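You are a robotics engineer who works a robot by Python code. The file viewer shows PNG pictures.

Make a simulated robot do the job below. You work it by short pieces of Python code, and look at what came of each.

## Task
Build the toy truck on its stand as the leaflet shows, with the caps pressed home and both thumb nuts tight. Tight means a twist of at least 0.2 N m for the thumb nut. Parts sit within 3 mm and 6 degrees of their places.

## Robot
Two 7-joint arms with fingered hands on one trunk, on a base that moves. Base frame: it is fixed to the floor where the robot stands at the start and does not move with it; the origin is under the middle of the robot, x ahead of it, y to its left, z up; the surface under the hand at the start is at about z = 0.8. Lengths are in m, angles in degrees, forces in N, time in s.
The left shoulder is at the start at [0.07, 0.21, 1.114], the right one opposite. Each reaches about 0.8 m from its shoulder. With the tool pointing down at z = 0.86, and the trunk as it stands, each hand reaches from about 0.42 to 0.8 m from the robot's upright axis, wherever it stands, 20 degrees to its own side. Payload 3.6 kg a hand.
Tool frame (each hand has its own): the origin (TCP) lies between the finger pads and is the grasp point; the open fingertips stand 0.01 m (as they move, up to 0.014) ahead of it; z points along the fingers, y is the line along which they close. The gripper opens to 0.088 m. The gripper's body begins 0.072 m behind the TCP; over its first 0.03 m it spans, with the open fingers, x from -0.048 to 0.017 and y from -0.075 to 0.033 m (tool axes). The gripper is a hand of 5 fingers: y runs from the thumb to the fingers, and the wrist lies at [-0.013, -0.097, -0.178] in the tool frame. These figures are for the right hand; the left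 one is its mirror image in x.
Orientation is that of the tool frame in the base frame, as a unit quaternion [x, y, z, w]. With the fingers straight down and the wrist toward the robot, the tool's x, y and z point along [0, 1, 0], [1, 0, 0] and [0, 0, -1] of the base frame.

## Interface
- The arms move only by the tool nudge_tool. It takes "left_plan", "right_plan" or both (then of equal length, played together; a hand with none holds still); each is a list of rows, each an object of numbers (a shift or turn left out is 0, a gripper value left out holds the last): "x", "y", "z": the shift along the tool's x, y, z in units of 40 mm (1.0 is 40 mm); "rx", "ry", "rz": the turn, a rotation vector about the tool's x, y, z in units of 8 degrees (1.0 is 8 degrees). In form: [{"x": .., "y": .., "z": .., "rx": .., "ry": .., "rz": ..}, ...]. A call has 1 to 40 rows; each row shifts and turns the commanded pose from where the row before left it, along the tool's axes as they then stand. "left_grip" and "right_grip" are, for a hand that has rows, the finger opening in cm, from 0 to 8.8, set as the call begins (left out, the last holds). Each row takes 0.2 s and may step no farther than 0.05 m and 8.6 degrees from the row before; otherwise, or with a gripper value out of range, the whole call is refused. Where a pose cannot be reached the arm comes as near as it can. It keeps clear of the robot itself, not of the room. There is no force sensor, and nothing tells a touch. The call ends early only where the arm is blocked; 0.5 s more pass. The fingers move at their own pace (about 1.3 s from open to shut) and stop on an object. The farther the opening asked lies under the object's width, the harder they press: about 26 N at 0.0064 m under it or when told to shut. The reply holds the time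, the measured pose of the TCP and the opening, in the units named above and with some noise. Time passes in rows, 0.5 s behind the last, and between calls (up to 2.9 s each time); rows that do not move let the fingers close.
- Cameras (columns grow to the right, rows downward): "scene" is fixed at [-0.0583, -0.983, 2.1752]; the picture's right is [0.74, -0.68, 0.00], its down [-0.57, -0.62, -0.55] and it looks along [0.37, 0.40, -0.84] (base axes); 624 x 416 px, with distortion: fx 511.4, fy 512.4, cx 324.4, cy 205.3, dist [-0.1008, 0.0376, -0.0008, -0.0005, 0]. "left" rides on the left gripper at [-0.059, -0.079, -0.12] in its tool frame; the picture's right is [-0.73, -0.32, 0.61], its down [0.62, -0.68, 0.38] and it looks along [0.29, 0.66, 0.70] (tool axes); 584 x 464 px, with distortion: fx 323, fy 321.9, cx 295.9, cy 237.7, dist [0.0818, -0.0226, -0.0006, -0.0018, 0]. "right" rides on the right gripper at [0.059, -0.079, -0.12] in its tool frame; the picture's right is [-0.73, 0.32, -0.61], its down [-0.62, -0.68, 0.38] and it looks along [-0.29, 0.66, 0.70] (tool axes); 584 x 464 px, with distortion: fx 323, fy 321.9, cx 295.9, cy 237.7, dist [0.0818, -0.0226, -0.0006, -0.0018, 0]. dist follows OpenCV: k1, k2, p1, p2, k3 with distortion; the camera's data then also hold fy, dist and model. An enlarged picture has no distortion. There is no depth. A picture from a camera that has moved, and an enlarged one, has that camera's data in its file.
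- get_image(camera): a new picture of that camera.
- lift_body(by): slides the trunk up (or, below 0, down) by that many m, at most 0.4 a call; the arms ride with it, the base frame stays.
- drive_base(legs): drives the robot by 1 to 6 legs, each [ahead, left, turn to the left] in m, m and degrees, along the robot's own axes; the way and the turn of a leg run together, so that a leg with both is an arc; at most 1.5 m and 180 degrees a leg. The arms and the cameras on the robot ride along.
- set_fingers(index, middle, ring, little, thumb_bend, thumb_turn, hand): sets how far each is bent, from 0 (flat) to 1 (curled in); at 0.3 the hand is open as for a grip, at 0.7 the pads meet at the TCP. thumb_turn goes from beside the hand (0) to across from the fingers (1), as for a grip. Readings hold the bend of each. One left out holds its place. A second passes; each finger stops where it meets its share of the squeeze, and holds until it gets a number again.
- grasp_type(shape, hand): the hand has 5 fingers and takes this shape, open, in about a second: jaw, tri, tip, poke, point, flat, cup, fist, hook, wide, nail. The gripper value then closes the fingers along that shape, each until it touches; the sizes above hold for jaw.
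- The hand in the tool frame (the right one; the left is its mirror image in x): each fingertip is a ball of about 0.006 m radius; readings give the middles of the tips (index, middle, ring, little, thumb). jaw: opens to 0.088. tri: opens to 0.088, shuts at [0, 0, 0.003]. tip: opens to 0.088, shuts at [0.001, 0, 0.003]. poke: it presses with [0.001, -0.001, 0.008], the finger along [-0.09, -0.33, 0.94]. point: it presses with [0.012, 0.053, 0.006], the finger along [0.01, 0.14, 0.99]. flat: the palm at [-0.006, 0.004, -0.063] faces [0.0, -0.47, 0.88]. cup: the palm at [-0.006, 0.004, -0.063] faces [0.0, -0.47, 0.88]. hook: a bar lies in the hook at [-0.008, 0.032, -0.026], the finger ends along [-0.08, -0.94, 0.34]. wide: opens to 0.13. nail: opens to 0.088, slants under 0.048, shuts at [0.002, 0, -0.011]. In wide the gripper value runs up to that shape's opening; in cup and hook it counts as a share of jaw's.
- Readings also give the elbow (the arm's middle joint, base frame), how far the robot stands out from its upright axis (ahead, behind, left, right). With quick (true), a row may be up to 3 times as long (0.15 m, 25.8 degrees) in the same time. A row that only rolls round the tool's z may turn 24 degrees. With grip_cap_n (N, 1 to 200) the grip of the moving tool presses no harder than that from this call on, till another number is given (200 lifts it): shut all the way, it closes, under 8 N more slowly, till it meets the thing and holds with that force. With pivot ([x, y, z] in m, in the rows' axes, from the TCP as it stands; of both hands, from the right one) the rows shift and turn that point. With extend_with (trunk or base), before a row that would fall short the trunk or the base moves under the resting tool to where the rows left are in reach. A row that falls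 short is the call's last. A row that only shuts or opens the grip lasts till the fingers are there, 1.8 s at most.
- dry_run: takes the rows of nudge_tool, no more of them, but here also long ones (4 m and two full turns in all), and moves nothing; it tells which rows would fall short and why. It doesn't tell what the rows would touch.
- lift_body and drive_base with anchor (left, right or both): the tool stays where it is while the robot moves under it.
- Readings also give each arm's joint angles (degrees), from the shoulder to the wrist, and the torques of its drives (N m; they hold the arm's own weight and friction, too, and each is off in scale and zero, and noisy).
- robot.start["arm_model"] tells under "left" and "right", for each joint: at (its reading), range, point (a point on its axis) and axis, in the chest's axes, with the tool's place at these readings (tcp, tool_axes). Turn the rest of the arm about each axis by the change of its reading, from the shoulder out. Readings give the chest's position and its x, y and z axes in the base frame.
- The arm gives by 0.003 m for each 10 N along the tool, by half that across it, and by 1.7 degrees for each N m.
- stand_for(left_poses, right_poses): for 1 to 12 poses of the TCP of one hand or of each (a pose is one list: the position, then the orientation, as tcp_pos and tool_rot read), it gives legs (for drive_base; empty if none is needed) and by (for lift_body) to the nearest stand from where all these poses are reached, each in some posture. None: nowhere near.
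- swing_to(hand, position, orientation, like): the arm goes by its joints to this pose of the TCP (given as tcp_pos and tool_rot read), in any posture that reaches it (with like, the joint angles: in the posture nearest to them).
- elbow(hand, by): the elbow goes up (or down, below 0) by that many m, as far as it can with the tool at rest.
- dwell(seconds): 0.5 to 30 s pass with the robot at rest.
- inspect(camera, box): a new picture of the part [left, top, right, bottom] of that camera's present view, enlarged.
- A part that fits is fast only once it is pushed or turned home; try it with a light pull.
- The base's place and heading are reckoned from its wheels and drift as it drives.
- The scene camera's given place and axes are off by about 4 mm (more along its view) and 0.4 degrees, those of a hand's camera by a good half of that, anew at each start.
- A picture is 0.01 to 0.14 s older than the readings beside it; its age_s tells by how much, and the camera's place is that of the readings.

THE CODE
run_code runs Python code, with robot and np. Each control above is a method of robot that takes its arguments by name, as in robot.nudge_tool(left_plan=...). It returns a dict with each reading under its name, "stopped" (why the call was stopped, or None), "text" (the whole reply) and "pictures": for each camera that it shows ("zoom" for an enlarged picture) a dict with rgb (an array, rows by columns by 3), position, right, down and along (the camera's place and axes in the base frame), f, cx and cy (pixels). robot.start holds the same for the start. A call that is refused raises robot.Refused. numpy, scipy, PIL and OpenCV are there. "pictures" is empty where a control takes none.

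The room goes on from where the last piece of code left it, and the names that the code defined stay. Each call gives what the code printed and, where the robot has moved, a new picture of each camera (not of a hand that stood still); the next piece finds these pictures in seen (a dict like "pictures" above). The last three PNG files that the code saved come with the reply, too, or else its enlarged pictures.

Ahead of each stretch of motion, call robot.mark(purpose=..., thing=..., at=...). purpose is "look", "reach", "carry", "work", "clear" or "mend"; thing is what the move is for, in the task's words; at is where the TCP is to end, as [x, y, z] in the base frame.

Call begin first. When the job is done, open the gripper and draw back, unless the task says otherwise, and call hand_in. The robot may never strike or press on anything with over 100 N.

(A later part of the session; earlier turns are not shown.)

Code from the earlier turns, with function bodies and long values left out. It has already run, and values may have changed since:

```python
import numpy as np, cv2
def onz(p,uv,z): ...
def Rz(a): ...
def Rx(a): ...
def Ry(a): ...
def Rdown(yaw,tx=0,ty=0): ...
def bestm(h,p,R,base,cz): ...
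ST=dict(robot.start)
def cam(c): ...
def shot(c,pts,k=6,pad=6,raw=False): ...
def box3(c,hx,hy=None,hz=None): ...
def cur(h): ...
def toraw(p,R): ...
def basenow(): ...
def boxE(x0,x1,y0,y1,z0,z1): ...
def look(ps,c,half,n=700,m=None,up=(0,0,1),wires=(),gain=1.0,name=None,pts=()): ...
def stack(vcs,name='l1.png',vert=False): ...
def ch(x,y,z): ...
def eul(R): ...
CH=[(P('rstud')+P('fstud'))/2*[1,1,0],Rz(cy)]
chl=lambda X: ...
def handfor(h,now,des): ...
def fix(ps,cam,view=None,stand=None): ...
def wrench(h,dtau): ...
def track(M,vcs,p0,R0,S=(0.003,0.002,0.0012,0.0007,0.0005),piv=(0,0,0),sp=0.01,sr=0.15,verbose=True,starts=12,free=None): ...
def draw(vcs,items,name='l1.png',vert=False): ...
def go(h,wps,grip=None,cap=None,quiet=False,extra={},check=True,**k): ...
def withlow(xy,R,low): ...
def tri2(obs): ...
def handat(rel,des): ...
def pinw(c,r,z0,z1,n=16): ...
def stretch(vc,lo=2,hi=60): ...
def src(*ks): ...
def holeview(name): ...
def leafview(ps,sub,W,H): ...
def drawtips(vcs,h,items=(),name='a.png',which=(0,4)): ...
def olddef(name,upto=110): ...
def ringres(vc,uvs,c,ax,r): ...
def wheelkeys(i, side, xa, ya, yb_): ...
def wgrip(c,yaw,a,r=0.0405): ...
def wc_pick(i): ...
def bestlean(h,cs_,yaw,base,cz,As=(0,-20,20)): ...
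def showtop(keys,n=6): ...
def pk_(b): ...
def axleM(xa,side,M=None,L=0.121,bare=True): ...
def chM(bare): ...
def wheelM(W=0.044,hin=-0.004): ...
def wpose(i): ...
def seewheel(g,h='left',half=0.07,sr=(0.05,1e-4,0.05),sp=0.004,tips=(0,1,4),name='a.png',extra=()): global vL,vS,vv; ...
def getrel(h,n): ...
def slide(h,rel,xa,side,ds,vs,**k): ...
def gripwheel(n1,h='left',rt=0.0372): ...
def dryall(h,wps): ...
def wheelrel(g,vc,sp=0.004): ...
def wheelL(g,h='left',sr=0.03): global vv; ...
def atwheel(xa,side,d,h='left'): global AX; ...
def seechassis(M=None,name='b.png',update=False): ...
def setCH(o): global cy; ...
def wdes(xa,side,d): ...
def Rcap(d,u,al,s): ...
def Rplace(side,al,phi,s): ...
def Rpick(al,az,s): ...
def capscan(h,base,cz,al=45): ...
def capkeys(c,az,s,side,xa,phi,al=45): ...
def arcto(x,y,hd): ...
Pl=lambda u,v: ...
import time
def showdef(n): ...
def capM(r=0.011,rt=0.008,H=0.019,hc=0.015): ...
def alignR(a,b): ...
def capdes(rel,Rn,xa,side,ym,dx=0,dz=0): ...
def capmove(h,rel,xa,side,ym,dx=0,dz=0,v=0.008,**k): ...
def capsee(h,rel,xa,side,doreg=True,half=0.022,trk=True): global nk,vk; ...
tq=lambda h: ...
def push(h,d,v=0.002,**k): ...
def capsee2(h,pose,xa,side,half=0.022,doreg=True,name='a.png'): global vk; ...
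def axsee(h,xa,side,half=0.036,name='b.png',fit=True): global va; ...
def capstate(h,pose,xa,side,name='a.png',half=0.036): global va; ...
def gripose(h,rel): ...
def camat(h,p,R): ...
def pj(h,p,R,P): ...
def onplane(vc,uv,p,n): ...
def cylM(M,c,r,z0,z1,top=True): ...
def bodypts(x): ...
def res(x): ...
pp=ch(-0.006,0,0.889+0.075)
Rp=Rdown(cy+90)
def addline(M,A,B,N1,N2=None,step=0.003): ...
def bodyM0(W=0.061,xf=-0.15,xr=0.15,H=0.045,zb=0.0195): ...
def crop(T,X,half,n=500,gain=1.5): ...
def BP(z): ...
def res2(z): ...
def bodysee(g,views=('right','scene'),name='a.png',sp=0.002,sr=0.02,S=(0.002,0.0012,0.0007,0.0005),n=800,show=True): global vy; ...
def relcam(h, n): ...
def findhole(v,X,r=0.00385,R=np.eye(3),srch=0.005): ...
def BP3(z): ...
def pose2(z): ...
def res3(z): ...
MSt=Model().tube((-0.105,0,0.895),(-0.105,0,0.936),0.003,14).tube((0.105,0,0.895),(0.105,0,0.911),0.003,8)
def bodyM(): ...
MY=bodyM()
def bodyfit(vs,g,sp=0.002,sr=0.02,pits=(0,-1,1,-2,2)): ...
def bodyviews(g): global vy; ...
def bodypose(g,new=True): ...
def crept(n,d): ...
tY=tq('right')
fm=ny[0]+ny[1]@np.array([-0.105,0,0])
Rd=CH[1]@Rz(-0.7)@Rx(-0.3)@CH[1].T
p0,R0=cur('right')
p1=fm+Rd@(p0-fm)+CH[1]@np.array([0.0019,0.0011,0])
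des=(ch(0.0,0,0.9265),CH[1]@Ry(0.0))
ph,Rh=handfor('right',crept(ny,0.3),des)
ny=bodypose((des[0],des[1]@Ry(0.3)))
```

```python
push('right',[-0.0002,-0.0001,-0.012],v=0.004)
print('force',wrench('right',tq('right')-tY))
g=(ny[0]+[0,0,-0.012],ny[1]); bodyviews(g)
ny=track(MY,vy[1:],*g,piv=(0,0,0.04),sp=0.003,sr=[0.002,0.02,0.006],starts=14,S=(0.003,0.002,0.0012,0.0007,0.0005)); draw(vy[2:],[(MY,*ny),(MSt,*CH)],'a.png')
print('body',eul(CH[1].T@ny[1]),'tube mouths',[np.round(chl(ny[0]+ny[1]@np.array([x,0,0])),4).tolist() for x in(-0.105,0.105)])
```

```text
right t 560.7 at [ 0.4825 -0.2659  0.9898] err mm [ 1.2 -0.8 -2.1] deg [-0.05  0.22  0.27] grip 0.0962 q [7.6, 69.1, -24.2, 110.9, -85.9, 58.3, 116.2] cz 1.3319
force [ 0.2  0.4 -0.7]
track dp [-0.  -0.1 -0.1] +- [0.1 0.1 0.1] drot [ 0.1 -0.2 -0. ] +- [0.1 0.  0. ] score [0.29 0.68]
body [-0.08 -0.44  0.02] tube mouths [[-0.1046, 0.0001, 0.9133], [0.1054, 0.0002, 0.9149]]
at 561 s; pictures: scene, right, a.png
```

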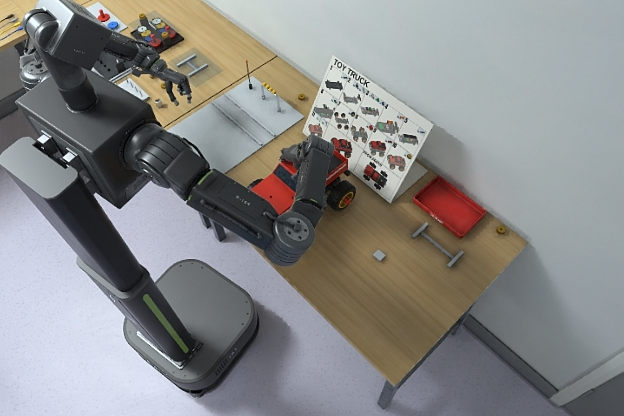

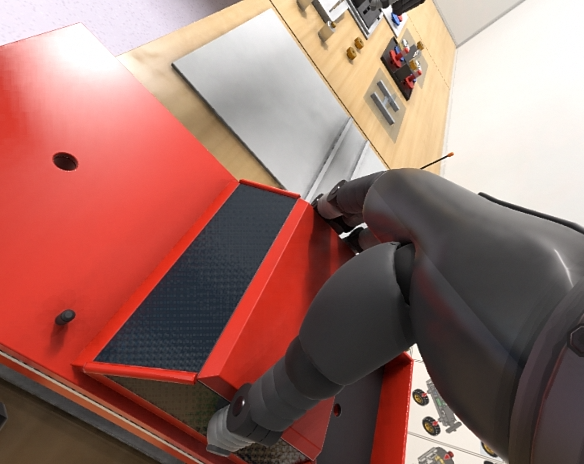

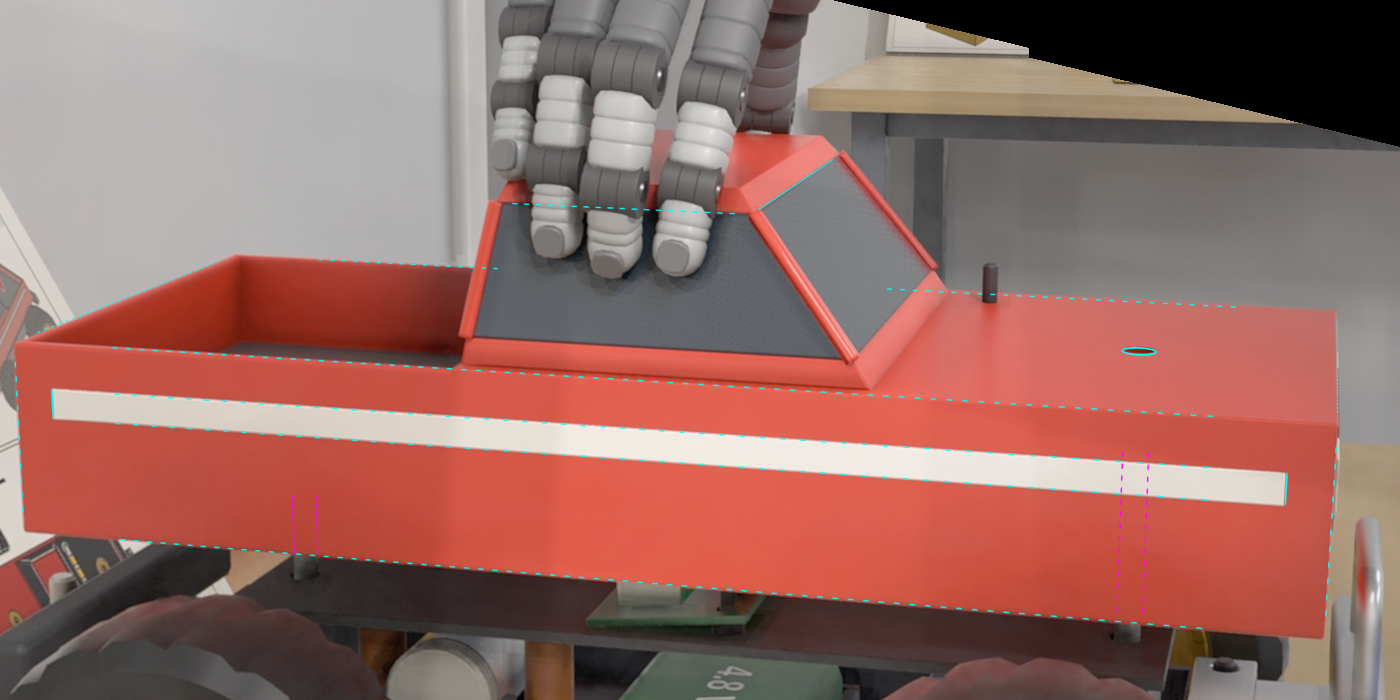

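```python
des=(ch(0.0001,0,0.8875),CH[1]@Ry(-0.1))
ph,Rh=handfor('right',ny,des)
go('right',[(ph+[0,0,0.005],Rh,0.006),(ph,Rh,0.002)],win=0.8,check=False)
print('force',wrench('right',tq('right')-tY))
g=des; bodyviews(g)
ny=track(MY,vy[1:],*g,piv=(0,0,0.04),sp=0.003,sr=[0.004,0.02,0.006],starts=14,S=(0.003,0.002,0.0012,0.0007,0.0005)); draw(vy[2:],[(MY,*ny),(MSt,*CH)],'a.png'); draw(vy[:1],[(MY,*ny)],'b.png')
print('body',eul(CH[1].T@ny[1]),'tube mouths',[np.round(chl(ny[0]+ny[1]@np.array([x,0,0])),4).tolist() for x in(-0.105,0.105)])
```

```text
right t 562.5 at [ 0.4835 -0.2661  0.9648] err mm [ 2.  -0.8 -0.6] deg [ 0.   -0.23  0.07] grip 0.0964 q [6.9, 66.7, -25.8, 107.9, -87.4, 57.1, 113.6] cz 1.3319
force [-0.5 -0.4 -3.2]
_tmp 221 leaflet points
reg left [-0.58  1.52 -1.04 -0.16 -0.01  0.07] cost 15.0
track dp [-0.4 -0.1  2.2] +- [0.1 0.1 0.1] drot [ 0.   0.3 -0.2] +- [0.1 0.  0.1] score [0.26 0.62]
body [ 0.02  0.19 -0.24] tube mouths [[-0.1055, 0.0004, 0.89], [0.1045, -0.0005, 0.8893]]
at 563 s; pictures: scene, right, a.png, b.png
```

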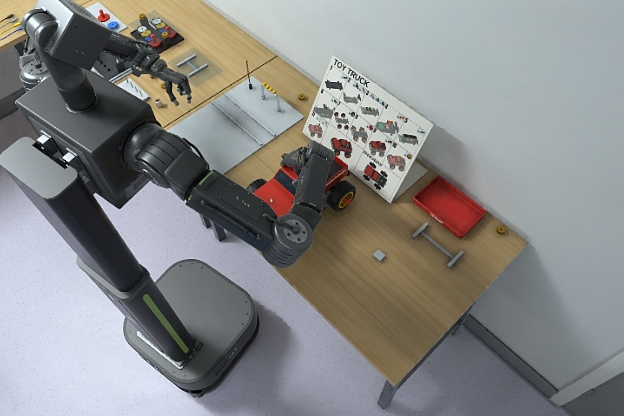

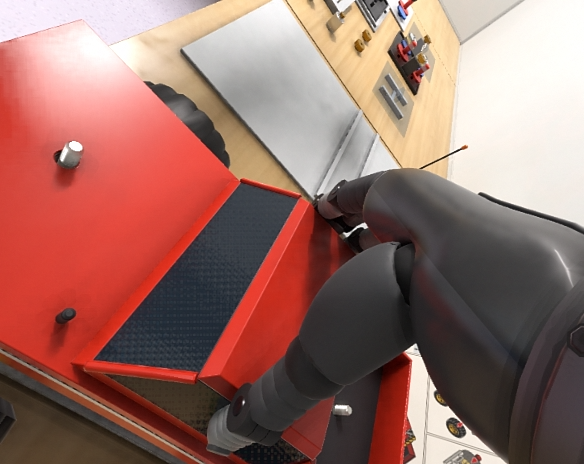

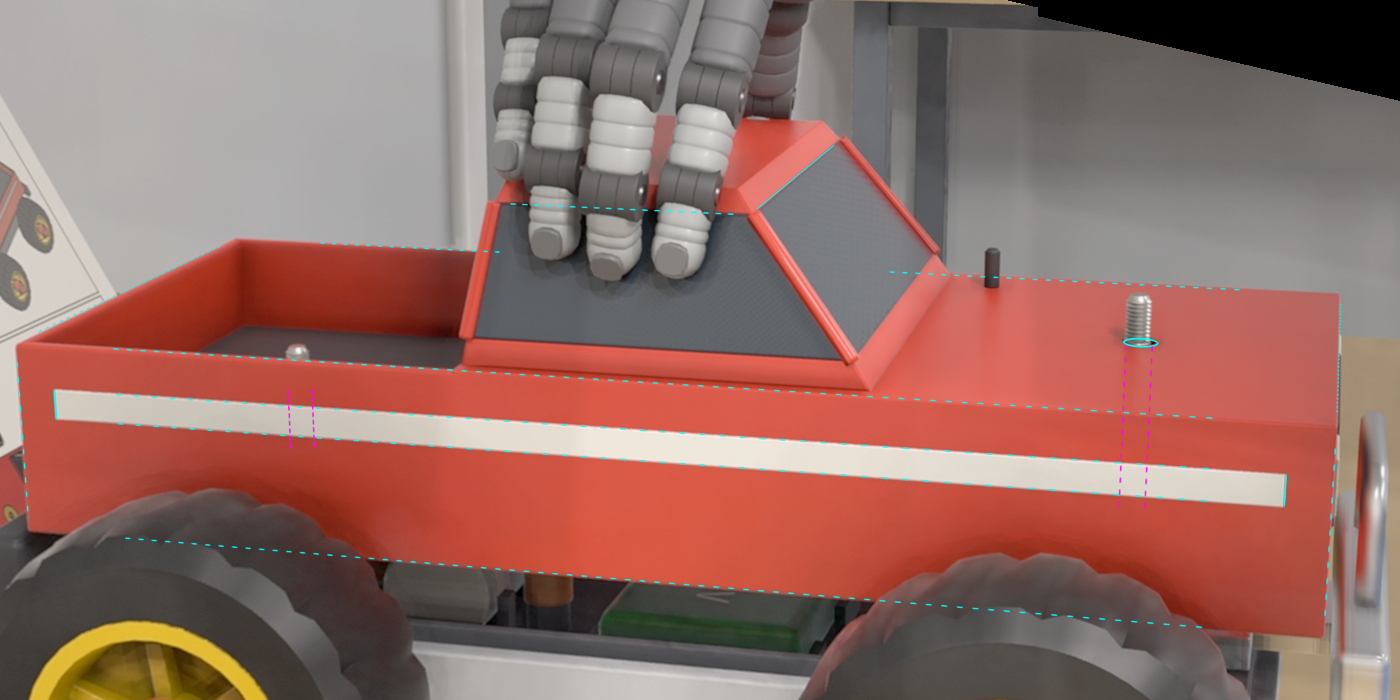

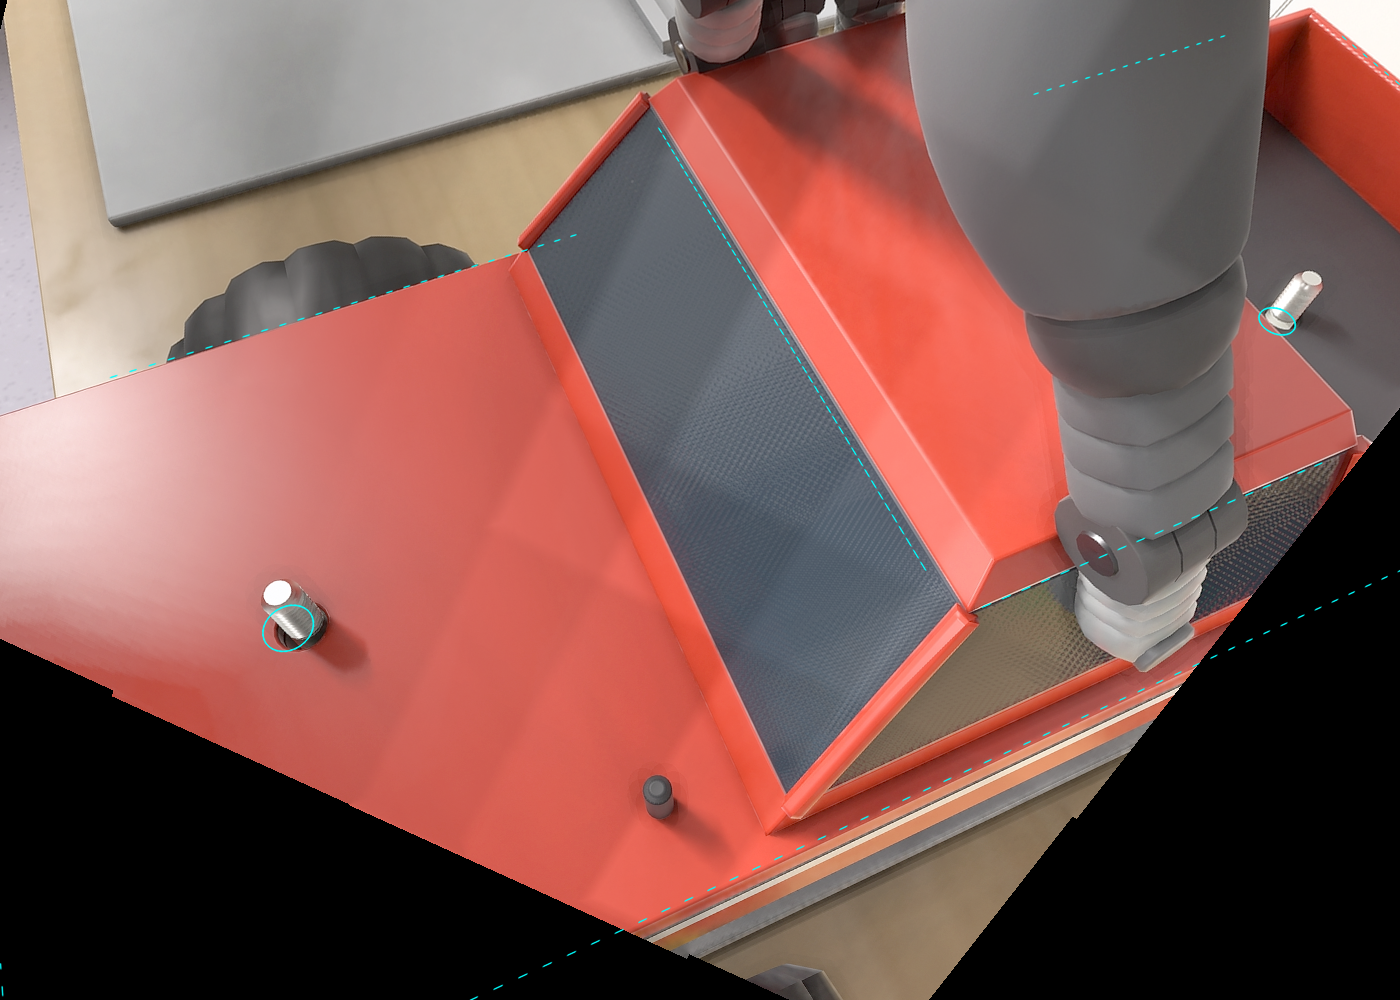

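```python
print({k:ST[k] for k in ST if not k.startswith(('left_','right_','text'))})
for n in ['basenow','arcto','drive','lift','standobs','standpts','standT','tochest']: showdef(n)
for nm,X in [('A',np.array([0.8027,0.0881,0.806])),('B',np.array([0.88,-0.764,0.806]))]:
    globals()['vN'+nm]=look(shot('scene',box3(X,0.03)),X,0.03,700,gain=1.3)
stack([vNA,vNB],'a.png')
```

```text
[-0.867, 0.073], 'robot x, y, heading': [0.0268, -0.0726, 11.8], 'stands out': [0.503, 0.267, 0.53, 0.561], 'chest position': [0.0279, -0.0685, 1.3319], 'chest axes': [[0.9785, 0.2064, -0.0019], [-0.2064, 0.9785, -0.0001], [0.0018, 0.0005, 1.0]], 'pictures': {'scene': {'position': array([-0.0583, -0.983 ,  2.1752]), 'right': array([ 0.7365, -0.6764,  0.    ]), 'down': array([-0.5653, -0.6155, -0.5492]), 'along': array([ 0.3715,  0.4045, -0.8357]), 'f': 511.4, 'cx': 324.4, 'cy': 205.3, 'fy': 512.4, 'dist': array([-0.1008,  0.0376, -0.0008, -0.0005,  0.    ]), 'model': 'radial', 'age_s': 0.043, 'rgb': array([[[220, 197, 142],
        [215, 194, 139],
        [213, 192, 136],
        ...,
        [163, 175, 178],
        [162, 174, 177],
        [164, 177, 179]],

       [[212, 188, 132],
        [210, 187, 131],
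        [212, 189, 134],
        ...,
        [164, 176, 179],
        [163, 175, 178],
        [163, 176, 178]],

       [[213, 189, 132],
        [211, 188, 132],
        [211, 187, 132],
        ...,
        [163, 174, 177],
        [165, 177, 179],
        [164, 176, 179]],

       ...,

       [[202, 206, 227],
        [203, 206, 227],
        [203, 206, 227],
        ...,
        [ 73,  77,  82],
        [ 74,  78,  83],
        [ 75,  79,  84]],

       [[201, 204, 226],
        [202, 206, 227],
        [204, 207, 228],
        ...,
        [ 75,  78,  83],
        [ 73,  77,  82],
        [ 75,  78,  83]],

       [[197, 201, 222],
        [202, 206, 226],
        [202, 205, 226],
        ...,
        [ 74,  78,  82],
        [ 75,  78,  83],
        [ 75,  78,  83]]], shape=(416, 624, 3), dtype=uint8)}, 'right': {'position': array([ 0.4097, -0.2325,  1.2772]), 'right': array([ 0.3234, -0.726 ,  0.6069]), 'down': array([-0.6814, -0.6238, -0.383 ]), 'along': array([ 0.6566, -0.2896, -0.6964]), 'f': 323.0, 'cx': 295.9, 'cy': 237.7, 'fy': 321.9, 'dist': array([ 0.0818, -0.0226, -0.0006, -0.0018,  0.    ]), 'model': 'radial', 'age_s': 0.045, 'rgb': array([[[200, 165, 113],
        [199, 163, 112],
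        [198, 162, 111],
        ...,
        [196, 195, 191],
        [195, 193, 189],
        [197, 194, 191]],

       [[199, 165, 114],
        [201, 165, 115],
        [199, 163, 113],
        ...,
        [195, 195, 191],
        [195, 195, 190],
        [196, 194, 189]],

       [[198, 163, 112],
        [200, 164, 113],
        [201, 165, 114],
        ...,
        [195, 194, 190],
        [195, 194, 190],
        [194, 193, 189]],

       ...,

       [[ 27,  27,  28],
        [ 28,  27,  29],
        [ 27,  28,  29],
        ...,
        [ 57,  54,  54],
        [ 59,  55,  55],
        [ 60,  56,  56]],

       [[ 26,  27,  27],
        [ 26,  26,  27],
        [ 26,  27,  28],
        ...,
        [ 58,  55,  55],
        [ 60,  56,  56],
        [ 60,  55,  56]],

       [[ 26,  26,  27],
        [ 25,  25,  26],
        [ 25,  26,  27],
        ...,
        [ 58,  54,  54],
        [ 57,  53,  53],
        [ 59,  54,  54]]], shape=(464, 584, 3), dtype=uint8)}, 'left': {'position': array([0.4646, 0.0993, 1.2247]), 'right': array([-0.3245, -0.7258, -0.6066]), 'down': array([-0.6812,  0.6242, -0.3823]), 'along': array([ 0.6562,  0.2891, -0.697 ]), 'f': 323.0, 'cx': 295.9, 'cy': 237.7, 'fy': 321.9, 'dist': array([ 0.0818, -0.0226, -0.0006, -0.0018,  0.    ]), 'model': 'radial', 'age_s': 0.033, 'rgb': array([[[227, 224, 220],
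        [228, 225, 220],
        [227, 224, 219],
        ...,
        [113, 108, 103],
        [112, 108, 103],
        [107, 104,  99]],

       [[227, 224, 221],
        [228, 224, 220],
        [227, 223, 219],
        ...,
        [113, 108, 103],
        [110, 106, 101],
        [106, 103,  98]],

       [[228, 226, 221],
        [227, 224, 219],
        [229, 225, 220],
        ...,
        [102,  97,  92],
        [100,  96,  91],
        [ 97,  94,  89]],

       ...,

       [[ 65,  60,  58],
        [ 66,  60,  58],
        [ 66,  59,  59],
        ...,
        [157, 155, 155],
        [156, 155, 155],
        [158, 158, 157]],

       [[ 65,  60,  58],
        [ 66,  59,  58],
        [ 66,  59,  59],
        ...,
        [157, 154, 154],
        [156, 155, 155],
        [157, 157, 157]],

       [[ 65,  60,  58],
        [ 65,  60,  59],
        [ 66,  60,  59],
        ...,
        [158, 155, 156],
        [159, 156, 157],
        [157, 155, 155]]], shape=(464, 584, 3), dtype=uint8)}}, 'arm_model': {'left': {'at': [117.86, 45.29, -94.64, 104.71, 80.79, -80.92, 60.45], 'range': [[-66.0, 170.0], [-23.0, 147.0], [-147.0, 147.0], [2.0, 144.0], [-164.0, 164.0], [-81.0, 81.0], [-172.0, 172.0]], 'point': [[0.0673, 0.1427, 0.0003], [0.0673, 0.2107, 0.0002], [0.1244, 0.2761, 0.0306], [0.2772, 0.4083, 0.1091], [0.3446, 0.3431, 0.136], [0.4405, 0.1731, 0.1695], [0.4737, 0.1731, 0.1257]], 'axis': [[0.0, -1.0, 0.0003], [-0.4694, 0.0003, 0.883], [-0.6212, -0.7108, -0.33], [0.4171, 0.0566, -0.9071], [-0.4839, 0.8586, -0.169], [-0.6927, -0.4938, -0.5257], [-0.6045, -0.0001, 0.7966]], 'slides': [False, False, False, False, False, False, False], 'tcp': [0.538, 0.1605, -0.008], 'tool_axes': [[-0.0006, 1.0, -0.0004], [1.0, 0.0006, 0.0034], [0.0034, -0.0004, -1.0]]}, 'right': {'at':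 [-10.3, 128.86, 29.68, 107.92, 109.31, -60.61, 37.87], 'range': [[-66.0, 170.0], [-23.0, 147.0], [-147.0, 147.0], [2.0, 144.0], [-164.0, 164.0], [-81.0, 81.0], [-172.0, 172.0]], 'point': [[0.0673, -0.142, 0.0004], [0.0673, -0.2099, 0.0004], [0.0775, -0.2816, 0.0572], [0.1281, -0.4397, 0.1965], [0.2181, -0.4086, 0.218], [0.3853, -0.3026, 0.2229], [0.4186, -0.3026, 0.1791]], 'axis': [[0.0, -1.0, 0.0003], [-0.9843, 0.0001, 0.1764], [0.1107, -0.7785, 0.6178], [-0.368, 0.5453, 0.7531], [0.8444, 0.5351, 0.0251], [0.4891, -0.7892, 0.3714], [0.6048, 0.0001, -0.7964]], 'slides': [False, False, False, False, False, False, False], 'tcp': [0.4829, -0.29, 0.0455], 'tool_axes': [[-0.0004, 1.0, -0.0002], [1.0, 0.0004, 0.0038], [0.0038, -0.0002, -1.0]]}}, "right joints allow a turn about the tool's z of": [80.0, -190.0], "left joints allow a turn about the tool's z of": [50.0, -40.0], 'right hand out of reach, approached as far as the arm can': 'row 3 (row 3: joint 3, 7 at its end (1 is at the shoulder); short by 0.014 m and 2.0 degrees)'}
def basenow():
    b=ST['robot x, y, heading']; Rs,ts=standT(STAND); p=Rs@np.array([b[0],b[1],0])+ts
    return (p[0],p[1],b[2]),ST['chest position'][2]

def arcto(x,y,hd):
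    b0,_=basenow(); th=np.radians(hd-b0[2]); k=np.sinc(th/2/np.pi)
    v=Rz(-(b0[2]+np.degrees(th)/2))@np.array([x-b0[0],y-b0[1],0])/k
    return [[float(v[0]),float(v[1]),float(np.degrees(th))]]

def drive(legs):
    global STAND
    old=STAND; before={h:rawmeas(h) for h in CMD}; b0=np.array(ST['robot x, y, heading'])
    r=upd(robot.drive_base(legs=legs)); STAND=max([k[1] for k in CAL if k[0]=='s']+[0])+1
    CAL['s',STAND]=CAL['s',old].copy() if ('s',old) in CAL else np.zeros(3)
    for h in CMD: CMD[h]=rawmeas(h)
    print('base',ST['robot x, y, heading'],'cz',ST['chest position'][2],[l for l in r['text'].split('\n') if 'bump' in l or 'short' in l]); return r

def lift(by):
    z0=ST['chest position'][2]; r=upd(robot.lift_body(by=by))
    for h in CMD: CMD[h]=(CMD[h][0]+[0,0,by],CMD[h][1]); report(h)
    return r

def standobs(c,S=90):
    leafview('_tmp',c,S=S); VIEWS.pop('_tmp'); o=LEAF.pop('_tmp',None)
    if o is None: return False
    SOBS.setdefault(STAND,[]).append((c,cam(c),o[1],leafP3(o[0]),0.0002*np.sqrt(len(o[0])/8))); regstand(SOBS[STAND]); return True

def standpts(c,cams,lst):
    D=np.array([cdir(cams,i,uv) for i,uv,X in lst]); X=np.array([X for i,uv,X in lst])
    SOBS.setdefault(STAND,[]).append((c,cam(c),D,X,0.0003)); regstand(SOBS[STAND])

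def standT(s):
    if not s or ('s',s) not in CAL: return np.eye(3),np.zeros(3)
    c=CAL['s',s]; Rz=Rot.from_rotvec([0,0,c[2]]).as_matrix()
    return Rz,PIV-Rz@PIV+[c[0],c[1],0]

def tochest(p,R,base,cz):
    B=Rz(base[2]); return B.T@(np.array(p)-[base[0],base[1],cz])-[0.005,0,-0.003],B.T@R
at 563 s; pictures: a.png
```

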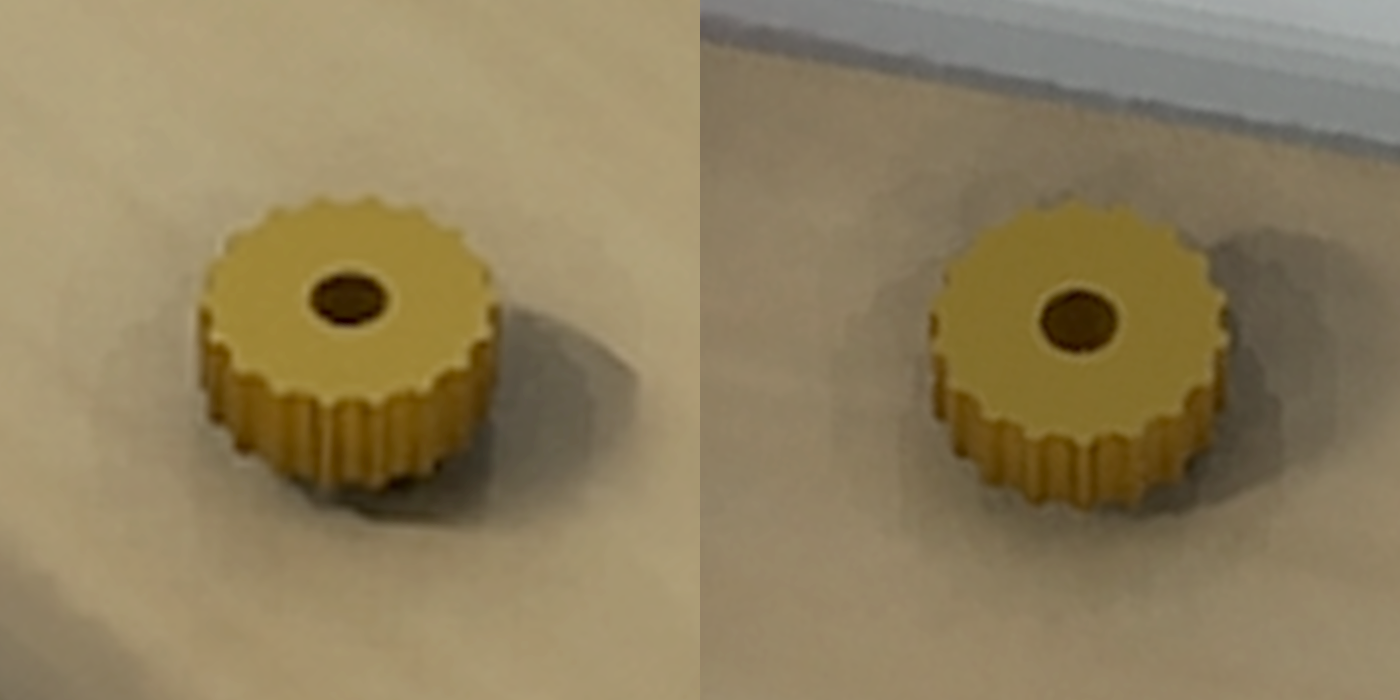

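```python
NA=onz(vNA,np.array((349.,298)),0.8123); NB=onz(vNB,np.array((379.,320)),0.8123); print(NA,NB)
sc=fix(cam('scene'),'scene'); base,cz=basenow(); Bm=Rz(base[2]); bp=np.array([base[0],base[1],cz])
Xc=bp+[0,0,-0.12]; vch=look(shot('scene',box3(Xc,0.2,0.2,0.25),k=3),Xc,0.36,1100,gain=1.8)
def cbox(x0,x1,y0,y1,z0,z1): return [e@Bm.T+bp for e in boxE(x0,x1,y0,y1,z0,z1)]
draw([vch],[cbox(-0.1,0.12,-0.14,0.14,-0.3,0.08)],'a.png')
```

```text
[0.8026 0.0881 0.8123] [ 0.8793 -0.7667  0.8123]
at 563 s; pictures: a.png
```

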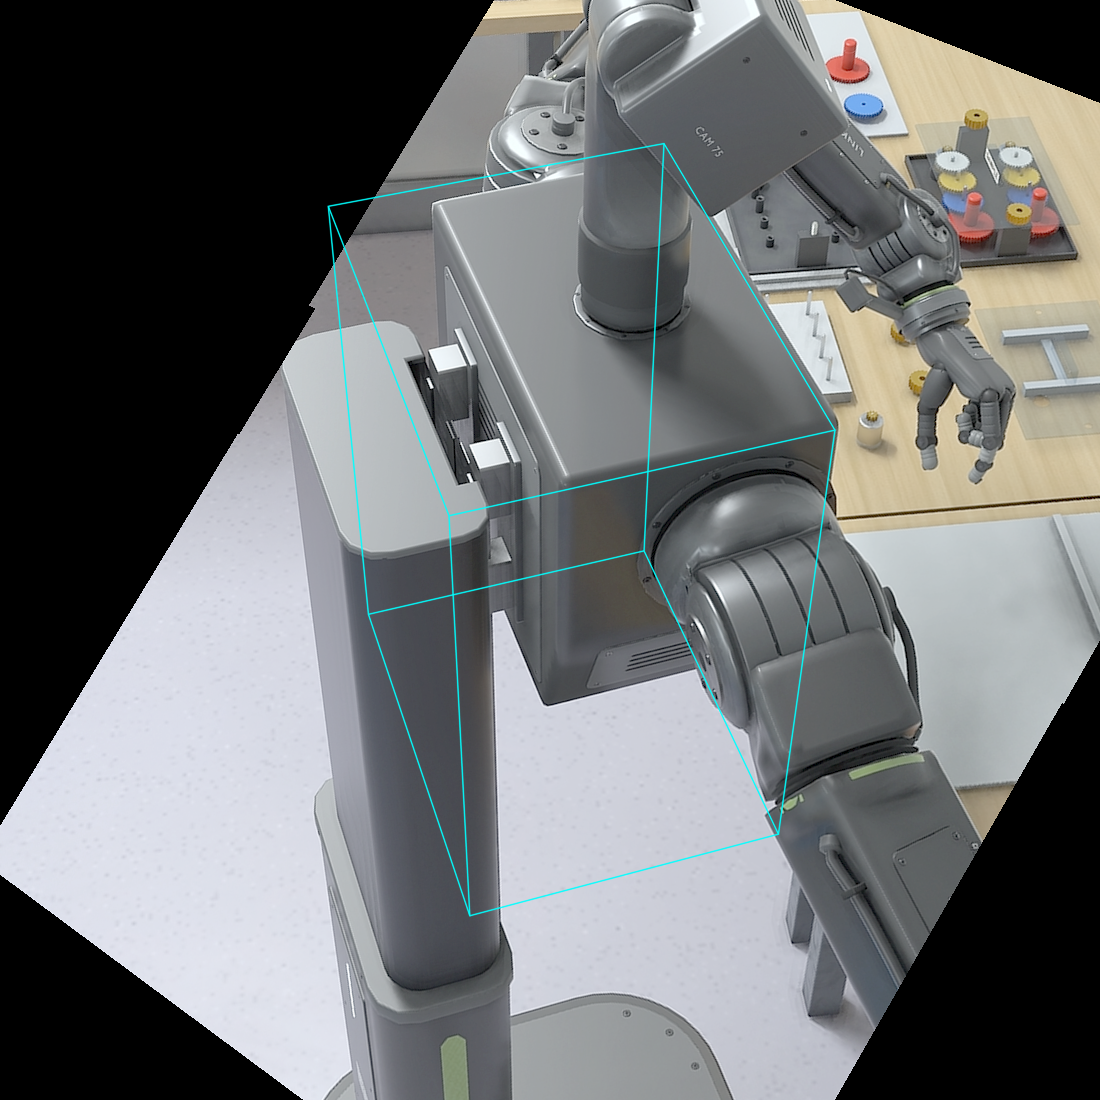

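```python
print('table back edge',onz(vNB,np.array((0.,45)),0.7993),onz(vNB,np.array((699.,165)),0.7993))
import itertools
t_=time.time(); out=[]
for bx,by,hd,c_ in itertools.product([0.12,0.16,0.20,0.24],[-0.42,-0.36,-0.30,-0.24],[-10,0,10],[1.12,1.18,1.24]):
    b=(bx,by,hd)
    mA=[bestm('left',NA+[0,0,dz],Rdown(y),b,c_) for y,dz in((0,0),(20,0),(-20,0),(-40,0))]
    mB=[bestm('right',NB+[0,0,dz],Rdown(y),b,c_) for y,dz in((0,0),(-20,0),(20,0),(40,0))]
    out.append((min(max(mA),max(mB)),b,c_,np.round(mA).tolist(),np.round(mB).tolist()))
out.sort(key=lambda o:-o[0])
for bx in [0.12,0.16,0.20,0.24]:
    for o in [o for o in out if o[1][0]==bx][:4]: print(o[1:],round(o[0]))
print(time.time()-t_)
```

```text
table back edge [ 0.9093 -0.7259  0.7993] [ 0.9106 -0.7879  0.7993]
((0.12, -0.42, -10), 1.12, [29.0, 42.0, -99.0, -99.0], [-99, -99, -99, -99]) -99
((0.12, -0.42, -10), 1.18, [-99.0, 29.0, -99.0, -99.0], [-99, -99, -99, -99]) -99
((0.12, -0.42, -10), 1.24, [-99, -99, -99, -99], [-99, -99, -99, -99]) -99
((0.12, -0.42, 0), 1.12, [-99.0, 20.0, -99.0, -99.0], [-99, -99, -99, -99]) -99
((0.16, -0.36, 10), 1.12, [40.0, 41.0, -99.0, -99.0], [42.0, 42.0, 19.0, -99.0]) 41
((0.16, -0.42, 0), 1.12, [39.0, 43.0, -99.0, -99.0], [36.0, 39.0, -99.0, -99.0]) 39
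((0.16, -0.36, 10), 1.18, [25.0, 37.0, -99.0, -99.0], [29.0, 38.0, -99.0, -99.0]) 37
((0.16, -0.3, 10), 1.12, [44.0, 37.0, 41.0, -99.0], [-99.0, 33.0, -99.0, -99.0]) 33
((0.2, -0.36, 10), 1.18, [50.0, 45.0, 36.0, -99.0], [52.0, 46.0, 39.0, -99.0]) 50
((0.2, -0.42, 0), 1.18, [49.0, 48.0, 30.0, -99.0], [48.0, 40.0, 38.0, -99.0]) 48
((0.2, -0.3, 10), 1.18, [48.0, 40.0, 48.0, 34.0], [36.0, 46.0, -99.0, -99.0]) 46
((0.2, -0.36, 0), 1.12, [45.0, 38.0, 44.0, 31.0], [45.0, 39.0, 33.0, -99.0]) 45
((0.24, -0.36, 10), 1.24, [55.0, 48.0, 43.0, -99.0], [57.0, 49.0, 46.0, 18.0]) 55
((0.24, -0.42, 0), 1.24, [52.0, 55.0, 36.0, -99.0], [53.0, 43.0, 46.0, 23.0]) 53
((0.24, -0.3, 10), 1.24, [52.0, 42.0, 53.0, 42.0], [42.0, 51.0, 15.0, -99.0]) 51
((0.24, -0.3, 10), 1.18, [47.0, 37.0, 50.0, 41.0], [54.0, 49.0, 41.0, -99.0]) 50
1.4465703964233398
at 563 s; pictures: none, as the robot has not moved
```

```python
Xw=np.array([0.92,-0.85,0.3]); vw=look(shot('scene',box3(np.array([0.9,-0.85,0.4]),0.15,0.15,0.45),k=3),np.array([0.9,-0.85,0.45]),0.3,1000,gain=1.6)
L=[np.array([[x,-1.3,0],[x,-0.6,0]]) for x in (0.9,0.95,1.0)]
draw([vw],[L[:1],L[1:2],L[2:]],'a.png')
HS=ch(-0.105,0,0.948); BS=ch(0.105,0,0.923)
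def yawrange(h,P,b,c_,lo,hi,mm=10):
    ys=np.arange(lo,hi+1,15); ok=np.array([bestm(h,P,Rdown(y),b,c_)>mm for y in ys]); best=(0,0,0); i=0
    while i<len(ys):
        if ok[i]:
            j=i
            while j+1<len(ys) and ok[j+1]: j+=1
            if ys[j]-ys[i]>best[0]: best=(int(ys[j]-ys[i]),int(ys[i]),int(ys[j]))
            i=j
        i+=1
    return best
for bx,by,hd,c_ in [(0.03,-0.075,12,1.33),(0.03,-0.27,0,1.33),(0.08,-0.27,0,1.33),(0.08,-0.27,0,1.24),(0.12,-0.27,0,1.33),(0.12,-0.27,0,1.24),(0.12,-0.36,10,1.24),(0.08,-0.36,10,1.3),(0.16,-0.36,10,1.3),(0.16,-0.36,10,1.24),(0.2,-0.36,10,1.3)]:
    b=(bx,by,hd); print(b,c_,'R hood',yawrange('right',HS,b,c_,-90,330),'R bed',yawrange('right',BS,b,c_,-90,330),'L hood',yawrange('left',HS,b,c_,-330,90),'L bed',yawrange('left',BS,b,c_,-330,90))
```

```text
(0.03, -0.075, 12) 1.33 R hood (120, 60, 180) R bed (165, -45, 120) L hood (45, -90, -45) L bed (0, 0, 0)
(0.03, -0.27, 0) 1.33 R hood (165, 30, 195) R bed (150, -45, 105) L hood (165, -195, -30) L bed (150, -105, 45)
(0.08, -0.27, 0) 1.33 R hood (180, 45, 225) R bed (165, -30, 135) L hood (180, -225, -45) L bed (165, -135, 30)
(0.08, -0.27, 0) 1.24 R hood (120, 105, 225) R bed (165, -30, 135) L hood (120, -225, -105) L bed (165, -135, 30)
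(0.12, -0.27, 0) 1.33 R hood (150, 75, 225) R bed (180, -30, 150) L hood (150, -225, -75) L bed (180, -150, 30)
(0.12, -0.27, 0) 1.24 R hood (105, 120, 225) R bed (195, -45, 150) L hood (105, -225, -120) L bed (195, -150, 45)
(0.12, -0.36, 10) 1.24 R hood (105, 105, 210) R bed (180, -30, 150) L hood (120, -240, -120) L bed (180, -135, 45)
(0.08, -0.36, 10) 1.3 R hood (165, 45, 210) R bed (165, -30, 135) L hood (150, -225, -75) L bed (165, -120, 45)
(0.16, -0.36, 10) 1.3 R hood (105, 105, 210) R bed (180, -15, 165) L hood (120, -240, -120) L bed (165, -150, 15)
(0.16, -0.36, 10) 1.24 R hood (90, 120, 210) R bed (195, -30, 165) L hood (105, -240, -135) L bed (180, -150, 30)
(0.2, -0.36, 10) 1.3 R hood (90, 120, 210) R bed (165, 15, 180) L hood (105, -240, -135) L bed (165, -165, 0)
at 563 s; pictures: a.png
```

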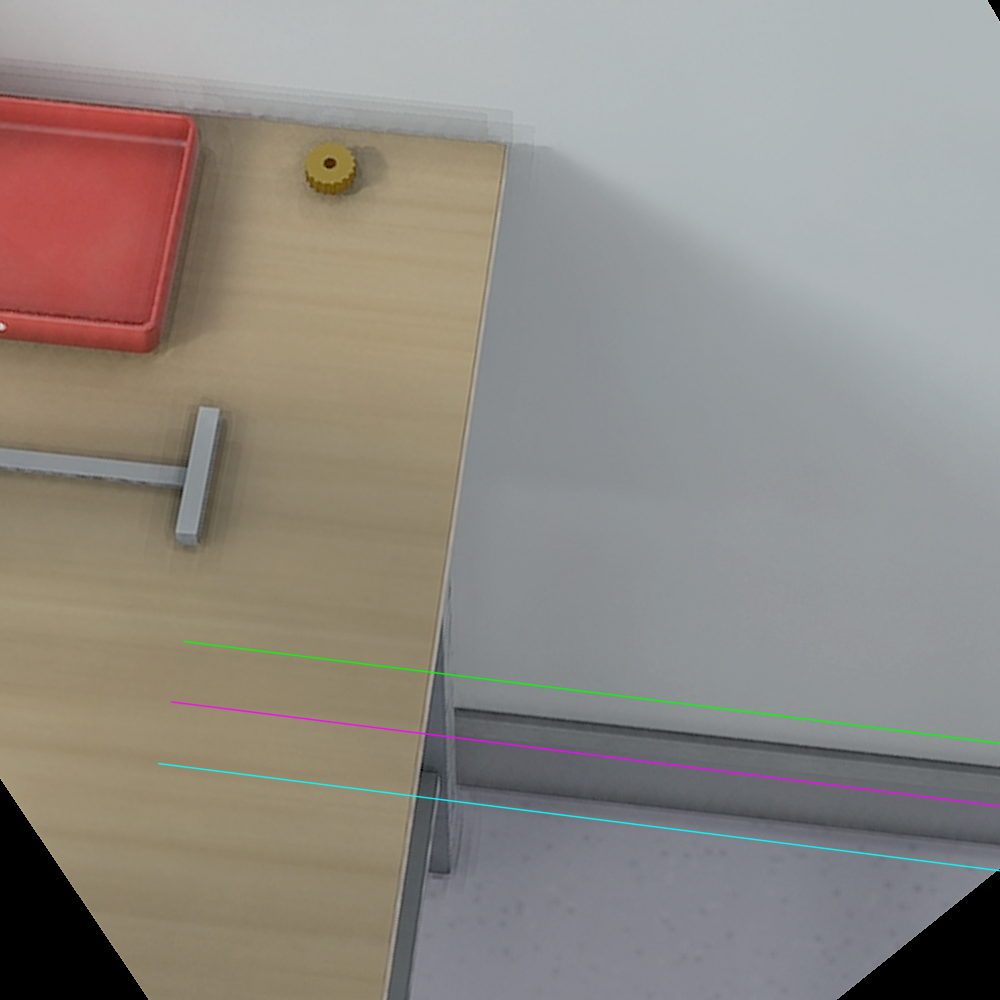

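```python
out=[]
for bx,by,hd,c_ in itertools.product([0.12,0.16,0.20,0.24],[-0.45,-0.40,-0.35,-0.30],[-10,0,10],[1.18,1.24,1.33]):
    b=(bx,by,hd)
    mA=[bestm('left',NA,Rdown(y),b,c_) for y in (0,10)]
    mB=[bestm('right',NB,Rpick(al,az,1),b,c_) for al,az in((30,180),(30,165),(30,150),(38,165),(45,165))]
    out.append((min(max(mA),max(mB[:4])),b,c_,np.round(mA).tolist(),np.round(mB).tolist()))
out.sort(key=lambda o:-o[0])
for bx in [0.16,0.20,0.24]:
    for o in [o for o in out if o[1][0]==bx][:5]: print(o[1:],round(o[0]))
for b,c_ in [((0.08,-0.27,0),1.33),((0.06,-0.3,0),1.33),((0.08,-0.32,5),1.33),((0.1,-0.35,10),1.33),((0.08,-0.27,0),1.28)]:
  for al in (30,38):
    print(b,c_,al,[(az,int(bestm('right',HS,Rpick(al,az,1),b,c_))) for az in range(330,100,-20)])
```

```text
((0.16, -0.35, 10), 1.18, [30.0, 36.0], [-99.0, -99.0, 17.0, -99.0, 17.0]) 17
((0.16, -0.45, -10), 1.18, [26.0, 36.0], [-99, -99, -99, -99, -99]) -99
((0.16, -0.45, -10), 1.24, [-99, -99], [-99, -99, -99, -99, -99]) -99
((0.16, -0.45, -10), 1.33, [-99, -99], [-99, -99, -99, -99, -99]) -99
((0.16, -0.45, 0), 1.18, [-99, -99], [-99.0, -99.0, 32.0, 25.0, 36.0]) -99
((0.2, -0.35, 10), 1.18, [50.0, 47.0], [-99.0, 28.0, 48.0, 41.0, 47.0]) 48
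((0.2, -0.4, 0), 1.18, [52.0, 51.0], [-99.0, 28.0, 47.0, 41.0, 48.0]) 47
((0.2, -0.4, 10), 1.18, [40.0, 46.0], [19.0, 43.0, 58.0, 52.0, 59.0]) 46
((0.2, -0.45, 0), 1.18, [38.0, 45.0], [-99.0, 43.0, 55.0, 52.0, 57.0]) 45
((0.2, -0.45, -10), 1.18, [49.0, 54.0], [-99.0, -99.0, 36.0, 31.0, 40.0]) 36
((0.24, -0.45, -10), 1.18, [54.0, 57.0], [21.0, 46.0, 56.0, 54.0, 59.0]) 56
((0.24, -0.45, 0), 1.18, [53.0, 53.0], [37.0, 51.0, 59.0, 59.0, 64.0]) 53
((0.24, -0.4, 0), 1.18, [53.0, 51.0], [27.0, 46.0, 57.0, 54.0, 61.0]) 53
((0.24, -0.35, 0), 1.18, [52.0, 47.0], [-99.0, 37.0, 53.0, 46.0, 52.0]) 52
((0.24, -0.4, 0), 1.24, [58.0, 56.0], [-99.0, 36.0, 51.0, 45.0, 50.0]) 51
(0.08, -0.27, 0) 1.33 30 [(330, 6), (310, 13), (290, 20), (270, 29), (250, 31), (230, 22), (210, 15), (190, 11), (170, 9), (150, 11), (130, 16), (110, 9)]
(0.08, -0.27, 0) 1.33 38 [(330, 4), (310, 11), (290, 20), (270, 30), (250, 30), (230, 21), (210, 14), (190, 10), (170, 10), (150, 13), (130, 18), (110, 9)]
(0.06, -0.3, 0) 1.33 30 [(330, 3), (310, 10), (290, 19), (270, 29), (250, 37), (230, 28), (210, 21), (190, 16), (170, 15), (150, 17), (130, 13), (110, 6)]
(0.06, -0.3, 0) 1.33 38 [(330, 0), (310, 8), (290, 19), (270, 29), (250, 35), (230, 26), (210, 19), (190, 15), (170, 15), (150, 19), (130, 14), (110, 6)]
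(0.08, -0.32, 5) 1.33 30 [(330, 7), (310, 14), (290, 22), (270, 32), (250, 31), (230, 23), (210, 16), (190, 13), (170, 12), (150, 16), (130, 13), (110, 5)]
(0.08, -0.32, 5) 1.33 38 [(330, 5), (310, 13), (290, 23), (270, 34), (250, 29), (230, 21), (210, 15), (190, 12), (170, 13), (150, 18), (130, 14), (110, 4)]
(0.1, -0.35, 10) 1.33 30 [(330, 10), (310, 17), (290, 25), (270, 34), (250, 27), (230, 19), (210, 14), (190, 11), (170, 13), (150, 17), (130, 11), (110, 3)]
(0.1, -0.35, 10) 1.33 38 [(330, 8), (310, 17), (290, 27), (270, 35), (250, 25), (230, 18), (210, 13), (190, 11), (170, 14), (150, 20), (130, 11), (110, 1)]
(0.08, -0.27, 0) 1.28 30 [(330, 7), (310, 12), (290, 20), (270, 28), (250, 24), (230, 16), (210, 8), (190, 3), (170, 2), (150, 4), (130, 9), (110, 5)]
(0.08, -0.27, 0) 1.28 38 [(330, 4), (310, 11), (290, 20), (270, 30), (250, 23), (230, 14), (210, 6), (190, 2), (170, 2), (150, 6), (130, 13), (110, 5)]
at 563 s; pictures: none, as the robot has not moved
```

```python
BP_=(0.21,-0.39,5.0); CZP=1.20
base,cz=basenow()
def fromstand(p,R,b,c_):
    Rr=Rz(base[2]-b[2]); return Rr@(np.array(p)-[b[0],b[1],c_])+[base[0],base[1],cz],Rr@R
RA=Rdown(0); RB=Rpick(38,165,1)
preL=(np.array([0.66,0.06,1.01]),RA); preR=(np.array([0.73,-0.72,0.99]),RB)
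pl,Rl=fromstand(*preL,BP_,CZP); pr,Rr=fromstand(*preR,BP_,CZP); print(pl,pr)
p0,R0=cur('right')
wl=[(pl,Rl,0.035)]; wr=[(p0+[0,0,0.05],R0,0.02),(pr,Rr,0.035)]
okl=dryall('left',wl+[(*fromstand(NA+[0,0,0.09],RA,BP_,CZP),0.04),(*fromstand(NA,RA,BP_,CZP),0.04)])
okr=dryall('right',wr+[(*fromstand(NB+[-0.03,0,0.05],RB,BP_,CZP),0.04),(*fromstand(NB,RB,BP_,CZP),0.04)])
push('right',[0,0,-0.003],v=0.002)
print('force',wrench('right',tq('right')-tY))
robot.mark(purpose='clear',thing='red body',at=[float(v) for v in toraw(p0+[0,0,0.05],R0)[0]])
push('right',[0,0,0.003],v=0.003,grip=0.122,cap=200)
print(ST['right_fingertips'])
bodyviews(ny); ny=track(MY,vy[1:],*ny,piv=(0,0,0.04),sp=0.003,sr=[0.02,0.02,0.006],starts=14,S=(0.002,0.0012,0.0007,0.0005)); draw(vy[2:],[(MY,*ny),(MSt,*CH)],'a.png')
print('body',eul(CH[1].T@ny[1]),'tube mouths',[np.round(chl(ny[0]+ny[1]@np.array([x,0,0])),4).tolist() for x in(-0.105,0.105)])
```

```text
[0.421  0.4238 1.1419] [ 0.5829 -0.3424  1.1219]
17 rows: left hand would fall short: row 7, 8, 9 (row 7: joint 3, 7 at its end (1 is at the shoulder); short by 0.026 m and 7.0 degrees; another posture of the arm reaches the last pose; with extend_with the robot looks for a place from which the rows are in reach) | left fingertips at the last pose, as now bent (base frame): [[0.587, 0.468, 0.941], [0.562, 0.473, 0.984], [0.558, 0.486, 0.991], [0.556, 0.495
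16 rows: every row is in reach | right fingertips at the last pose, as now bent (base frame): [[0.737, -0.32, 0.94], [0.748, -0.322, 0.948], [0.759, -0.325, 0.957], [0.759, -0.335, 0.975], [0.724, -0.43, 0.943]]
right t 563.9 at [ 0.4827 -0.2646  0.9639] err mm [1.2 0.7 1.5] deg [ 0.11 -0.23  0.2 ] grip 0.0961 q [7.1, 66.4, -25.9, 107.7, -87.5, 57.2, 113.5] cz 1.3318
force [ 0.4  1.  -9.5]
right t 565.9 at [ 0.4817 -0.2655  0.964 ] err mm [ 0.2 -0.2 -1.4] deg [-0.12 -0.12  0.3 ] grip 0.1227 q [6.9, 66.6, -25.9, 107.9, -87.6, 57.1, 113.7] cz 1.3312
[[0.0051, 0.0675, -0.009], [-0.0086, 0.0666, -0.0081], [-0.0224, 0.0672, -0.0112], [-0.0382, 0.0632, -0.0288], [-0.0002, -0.0683, -0.01]]
_tmp 218 leaflet points
reg left [-0.6   1.6  -0.99 -0.14 -0.01  0.08] cost 14.9
track dp [0.2 0.2 0. ] +- [0.1 0.1 0.1] drot [0.2 0.  0. ] +- [0.1 0.  0.1] score [0.26 0.62]
body [ 0.24  0.2  -0.23] tube mouths [[-0.1053, 0.0008, 0.89], [0.1047, -0.0001, 0.8893]]
at 566 s; pictures: scene, right, a.png
```

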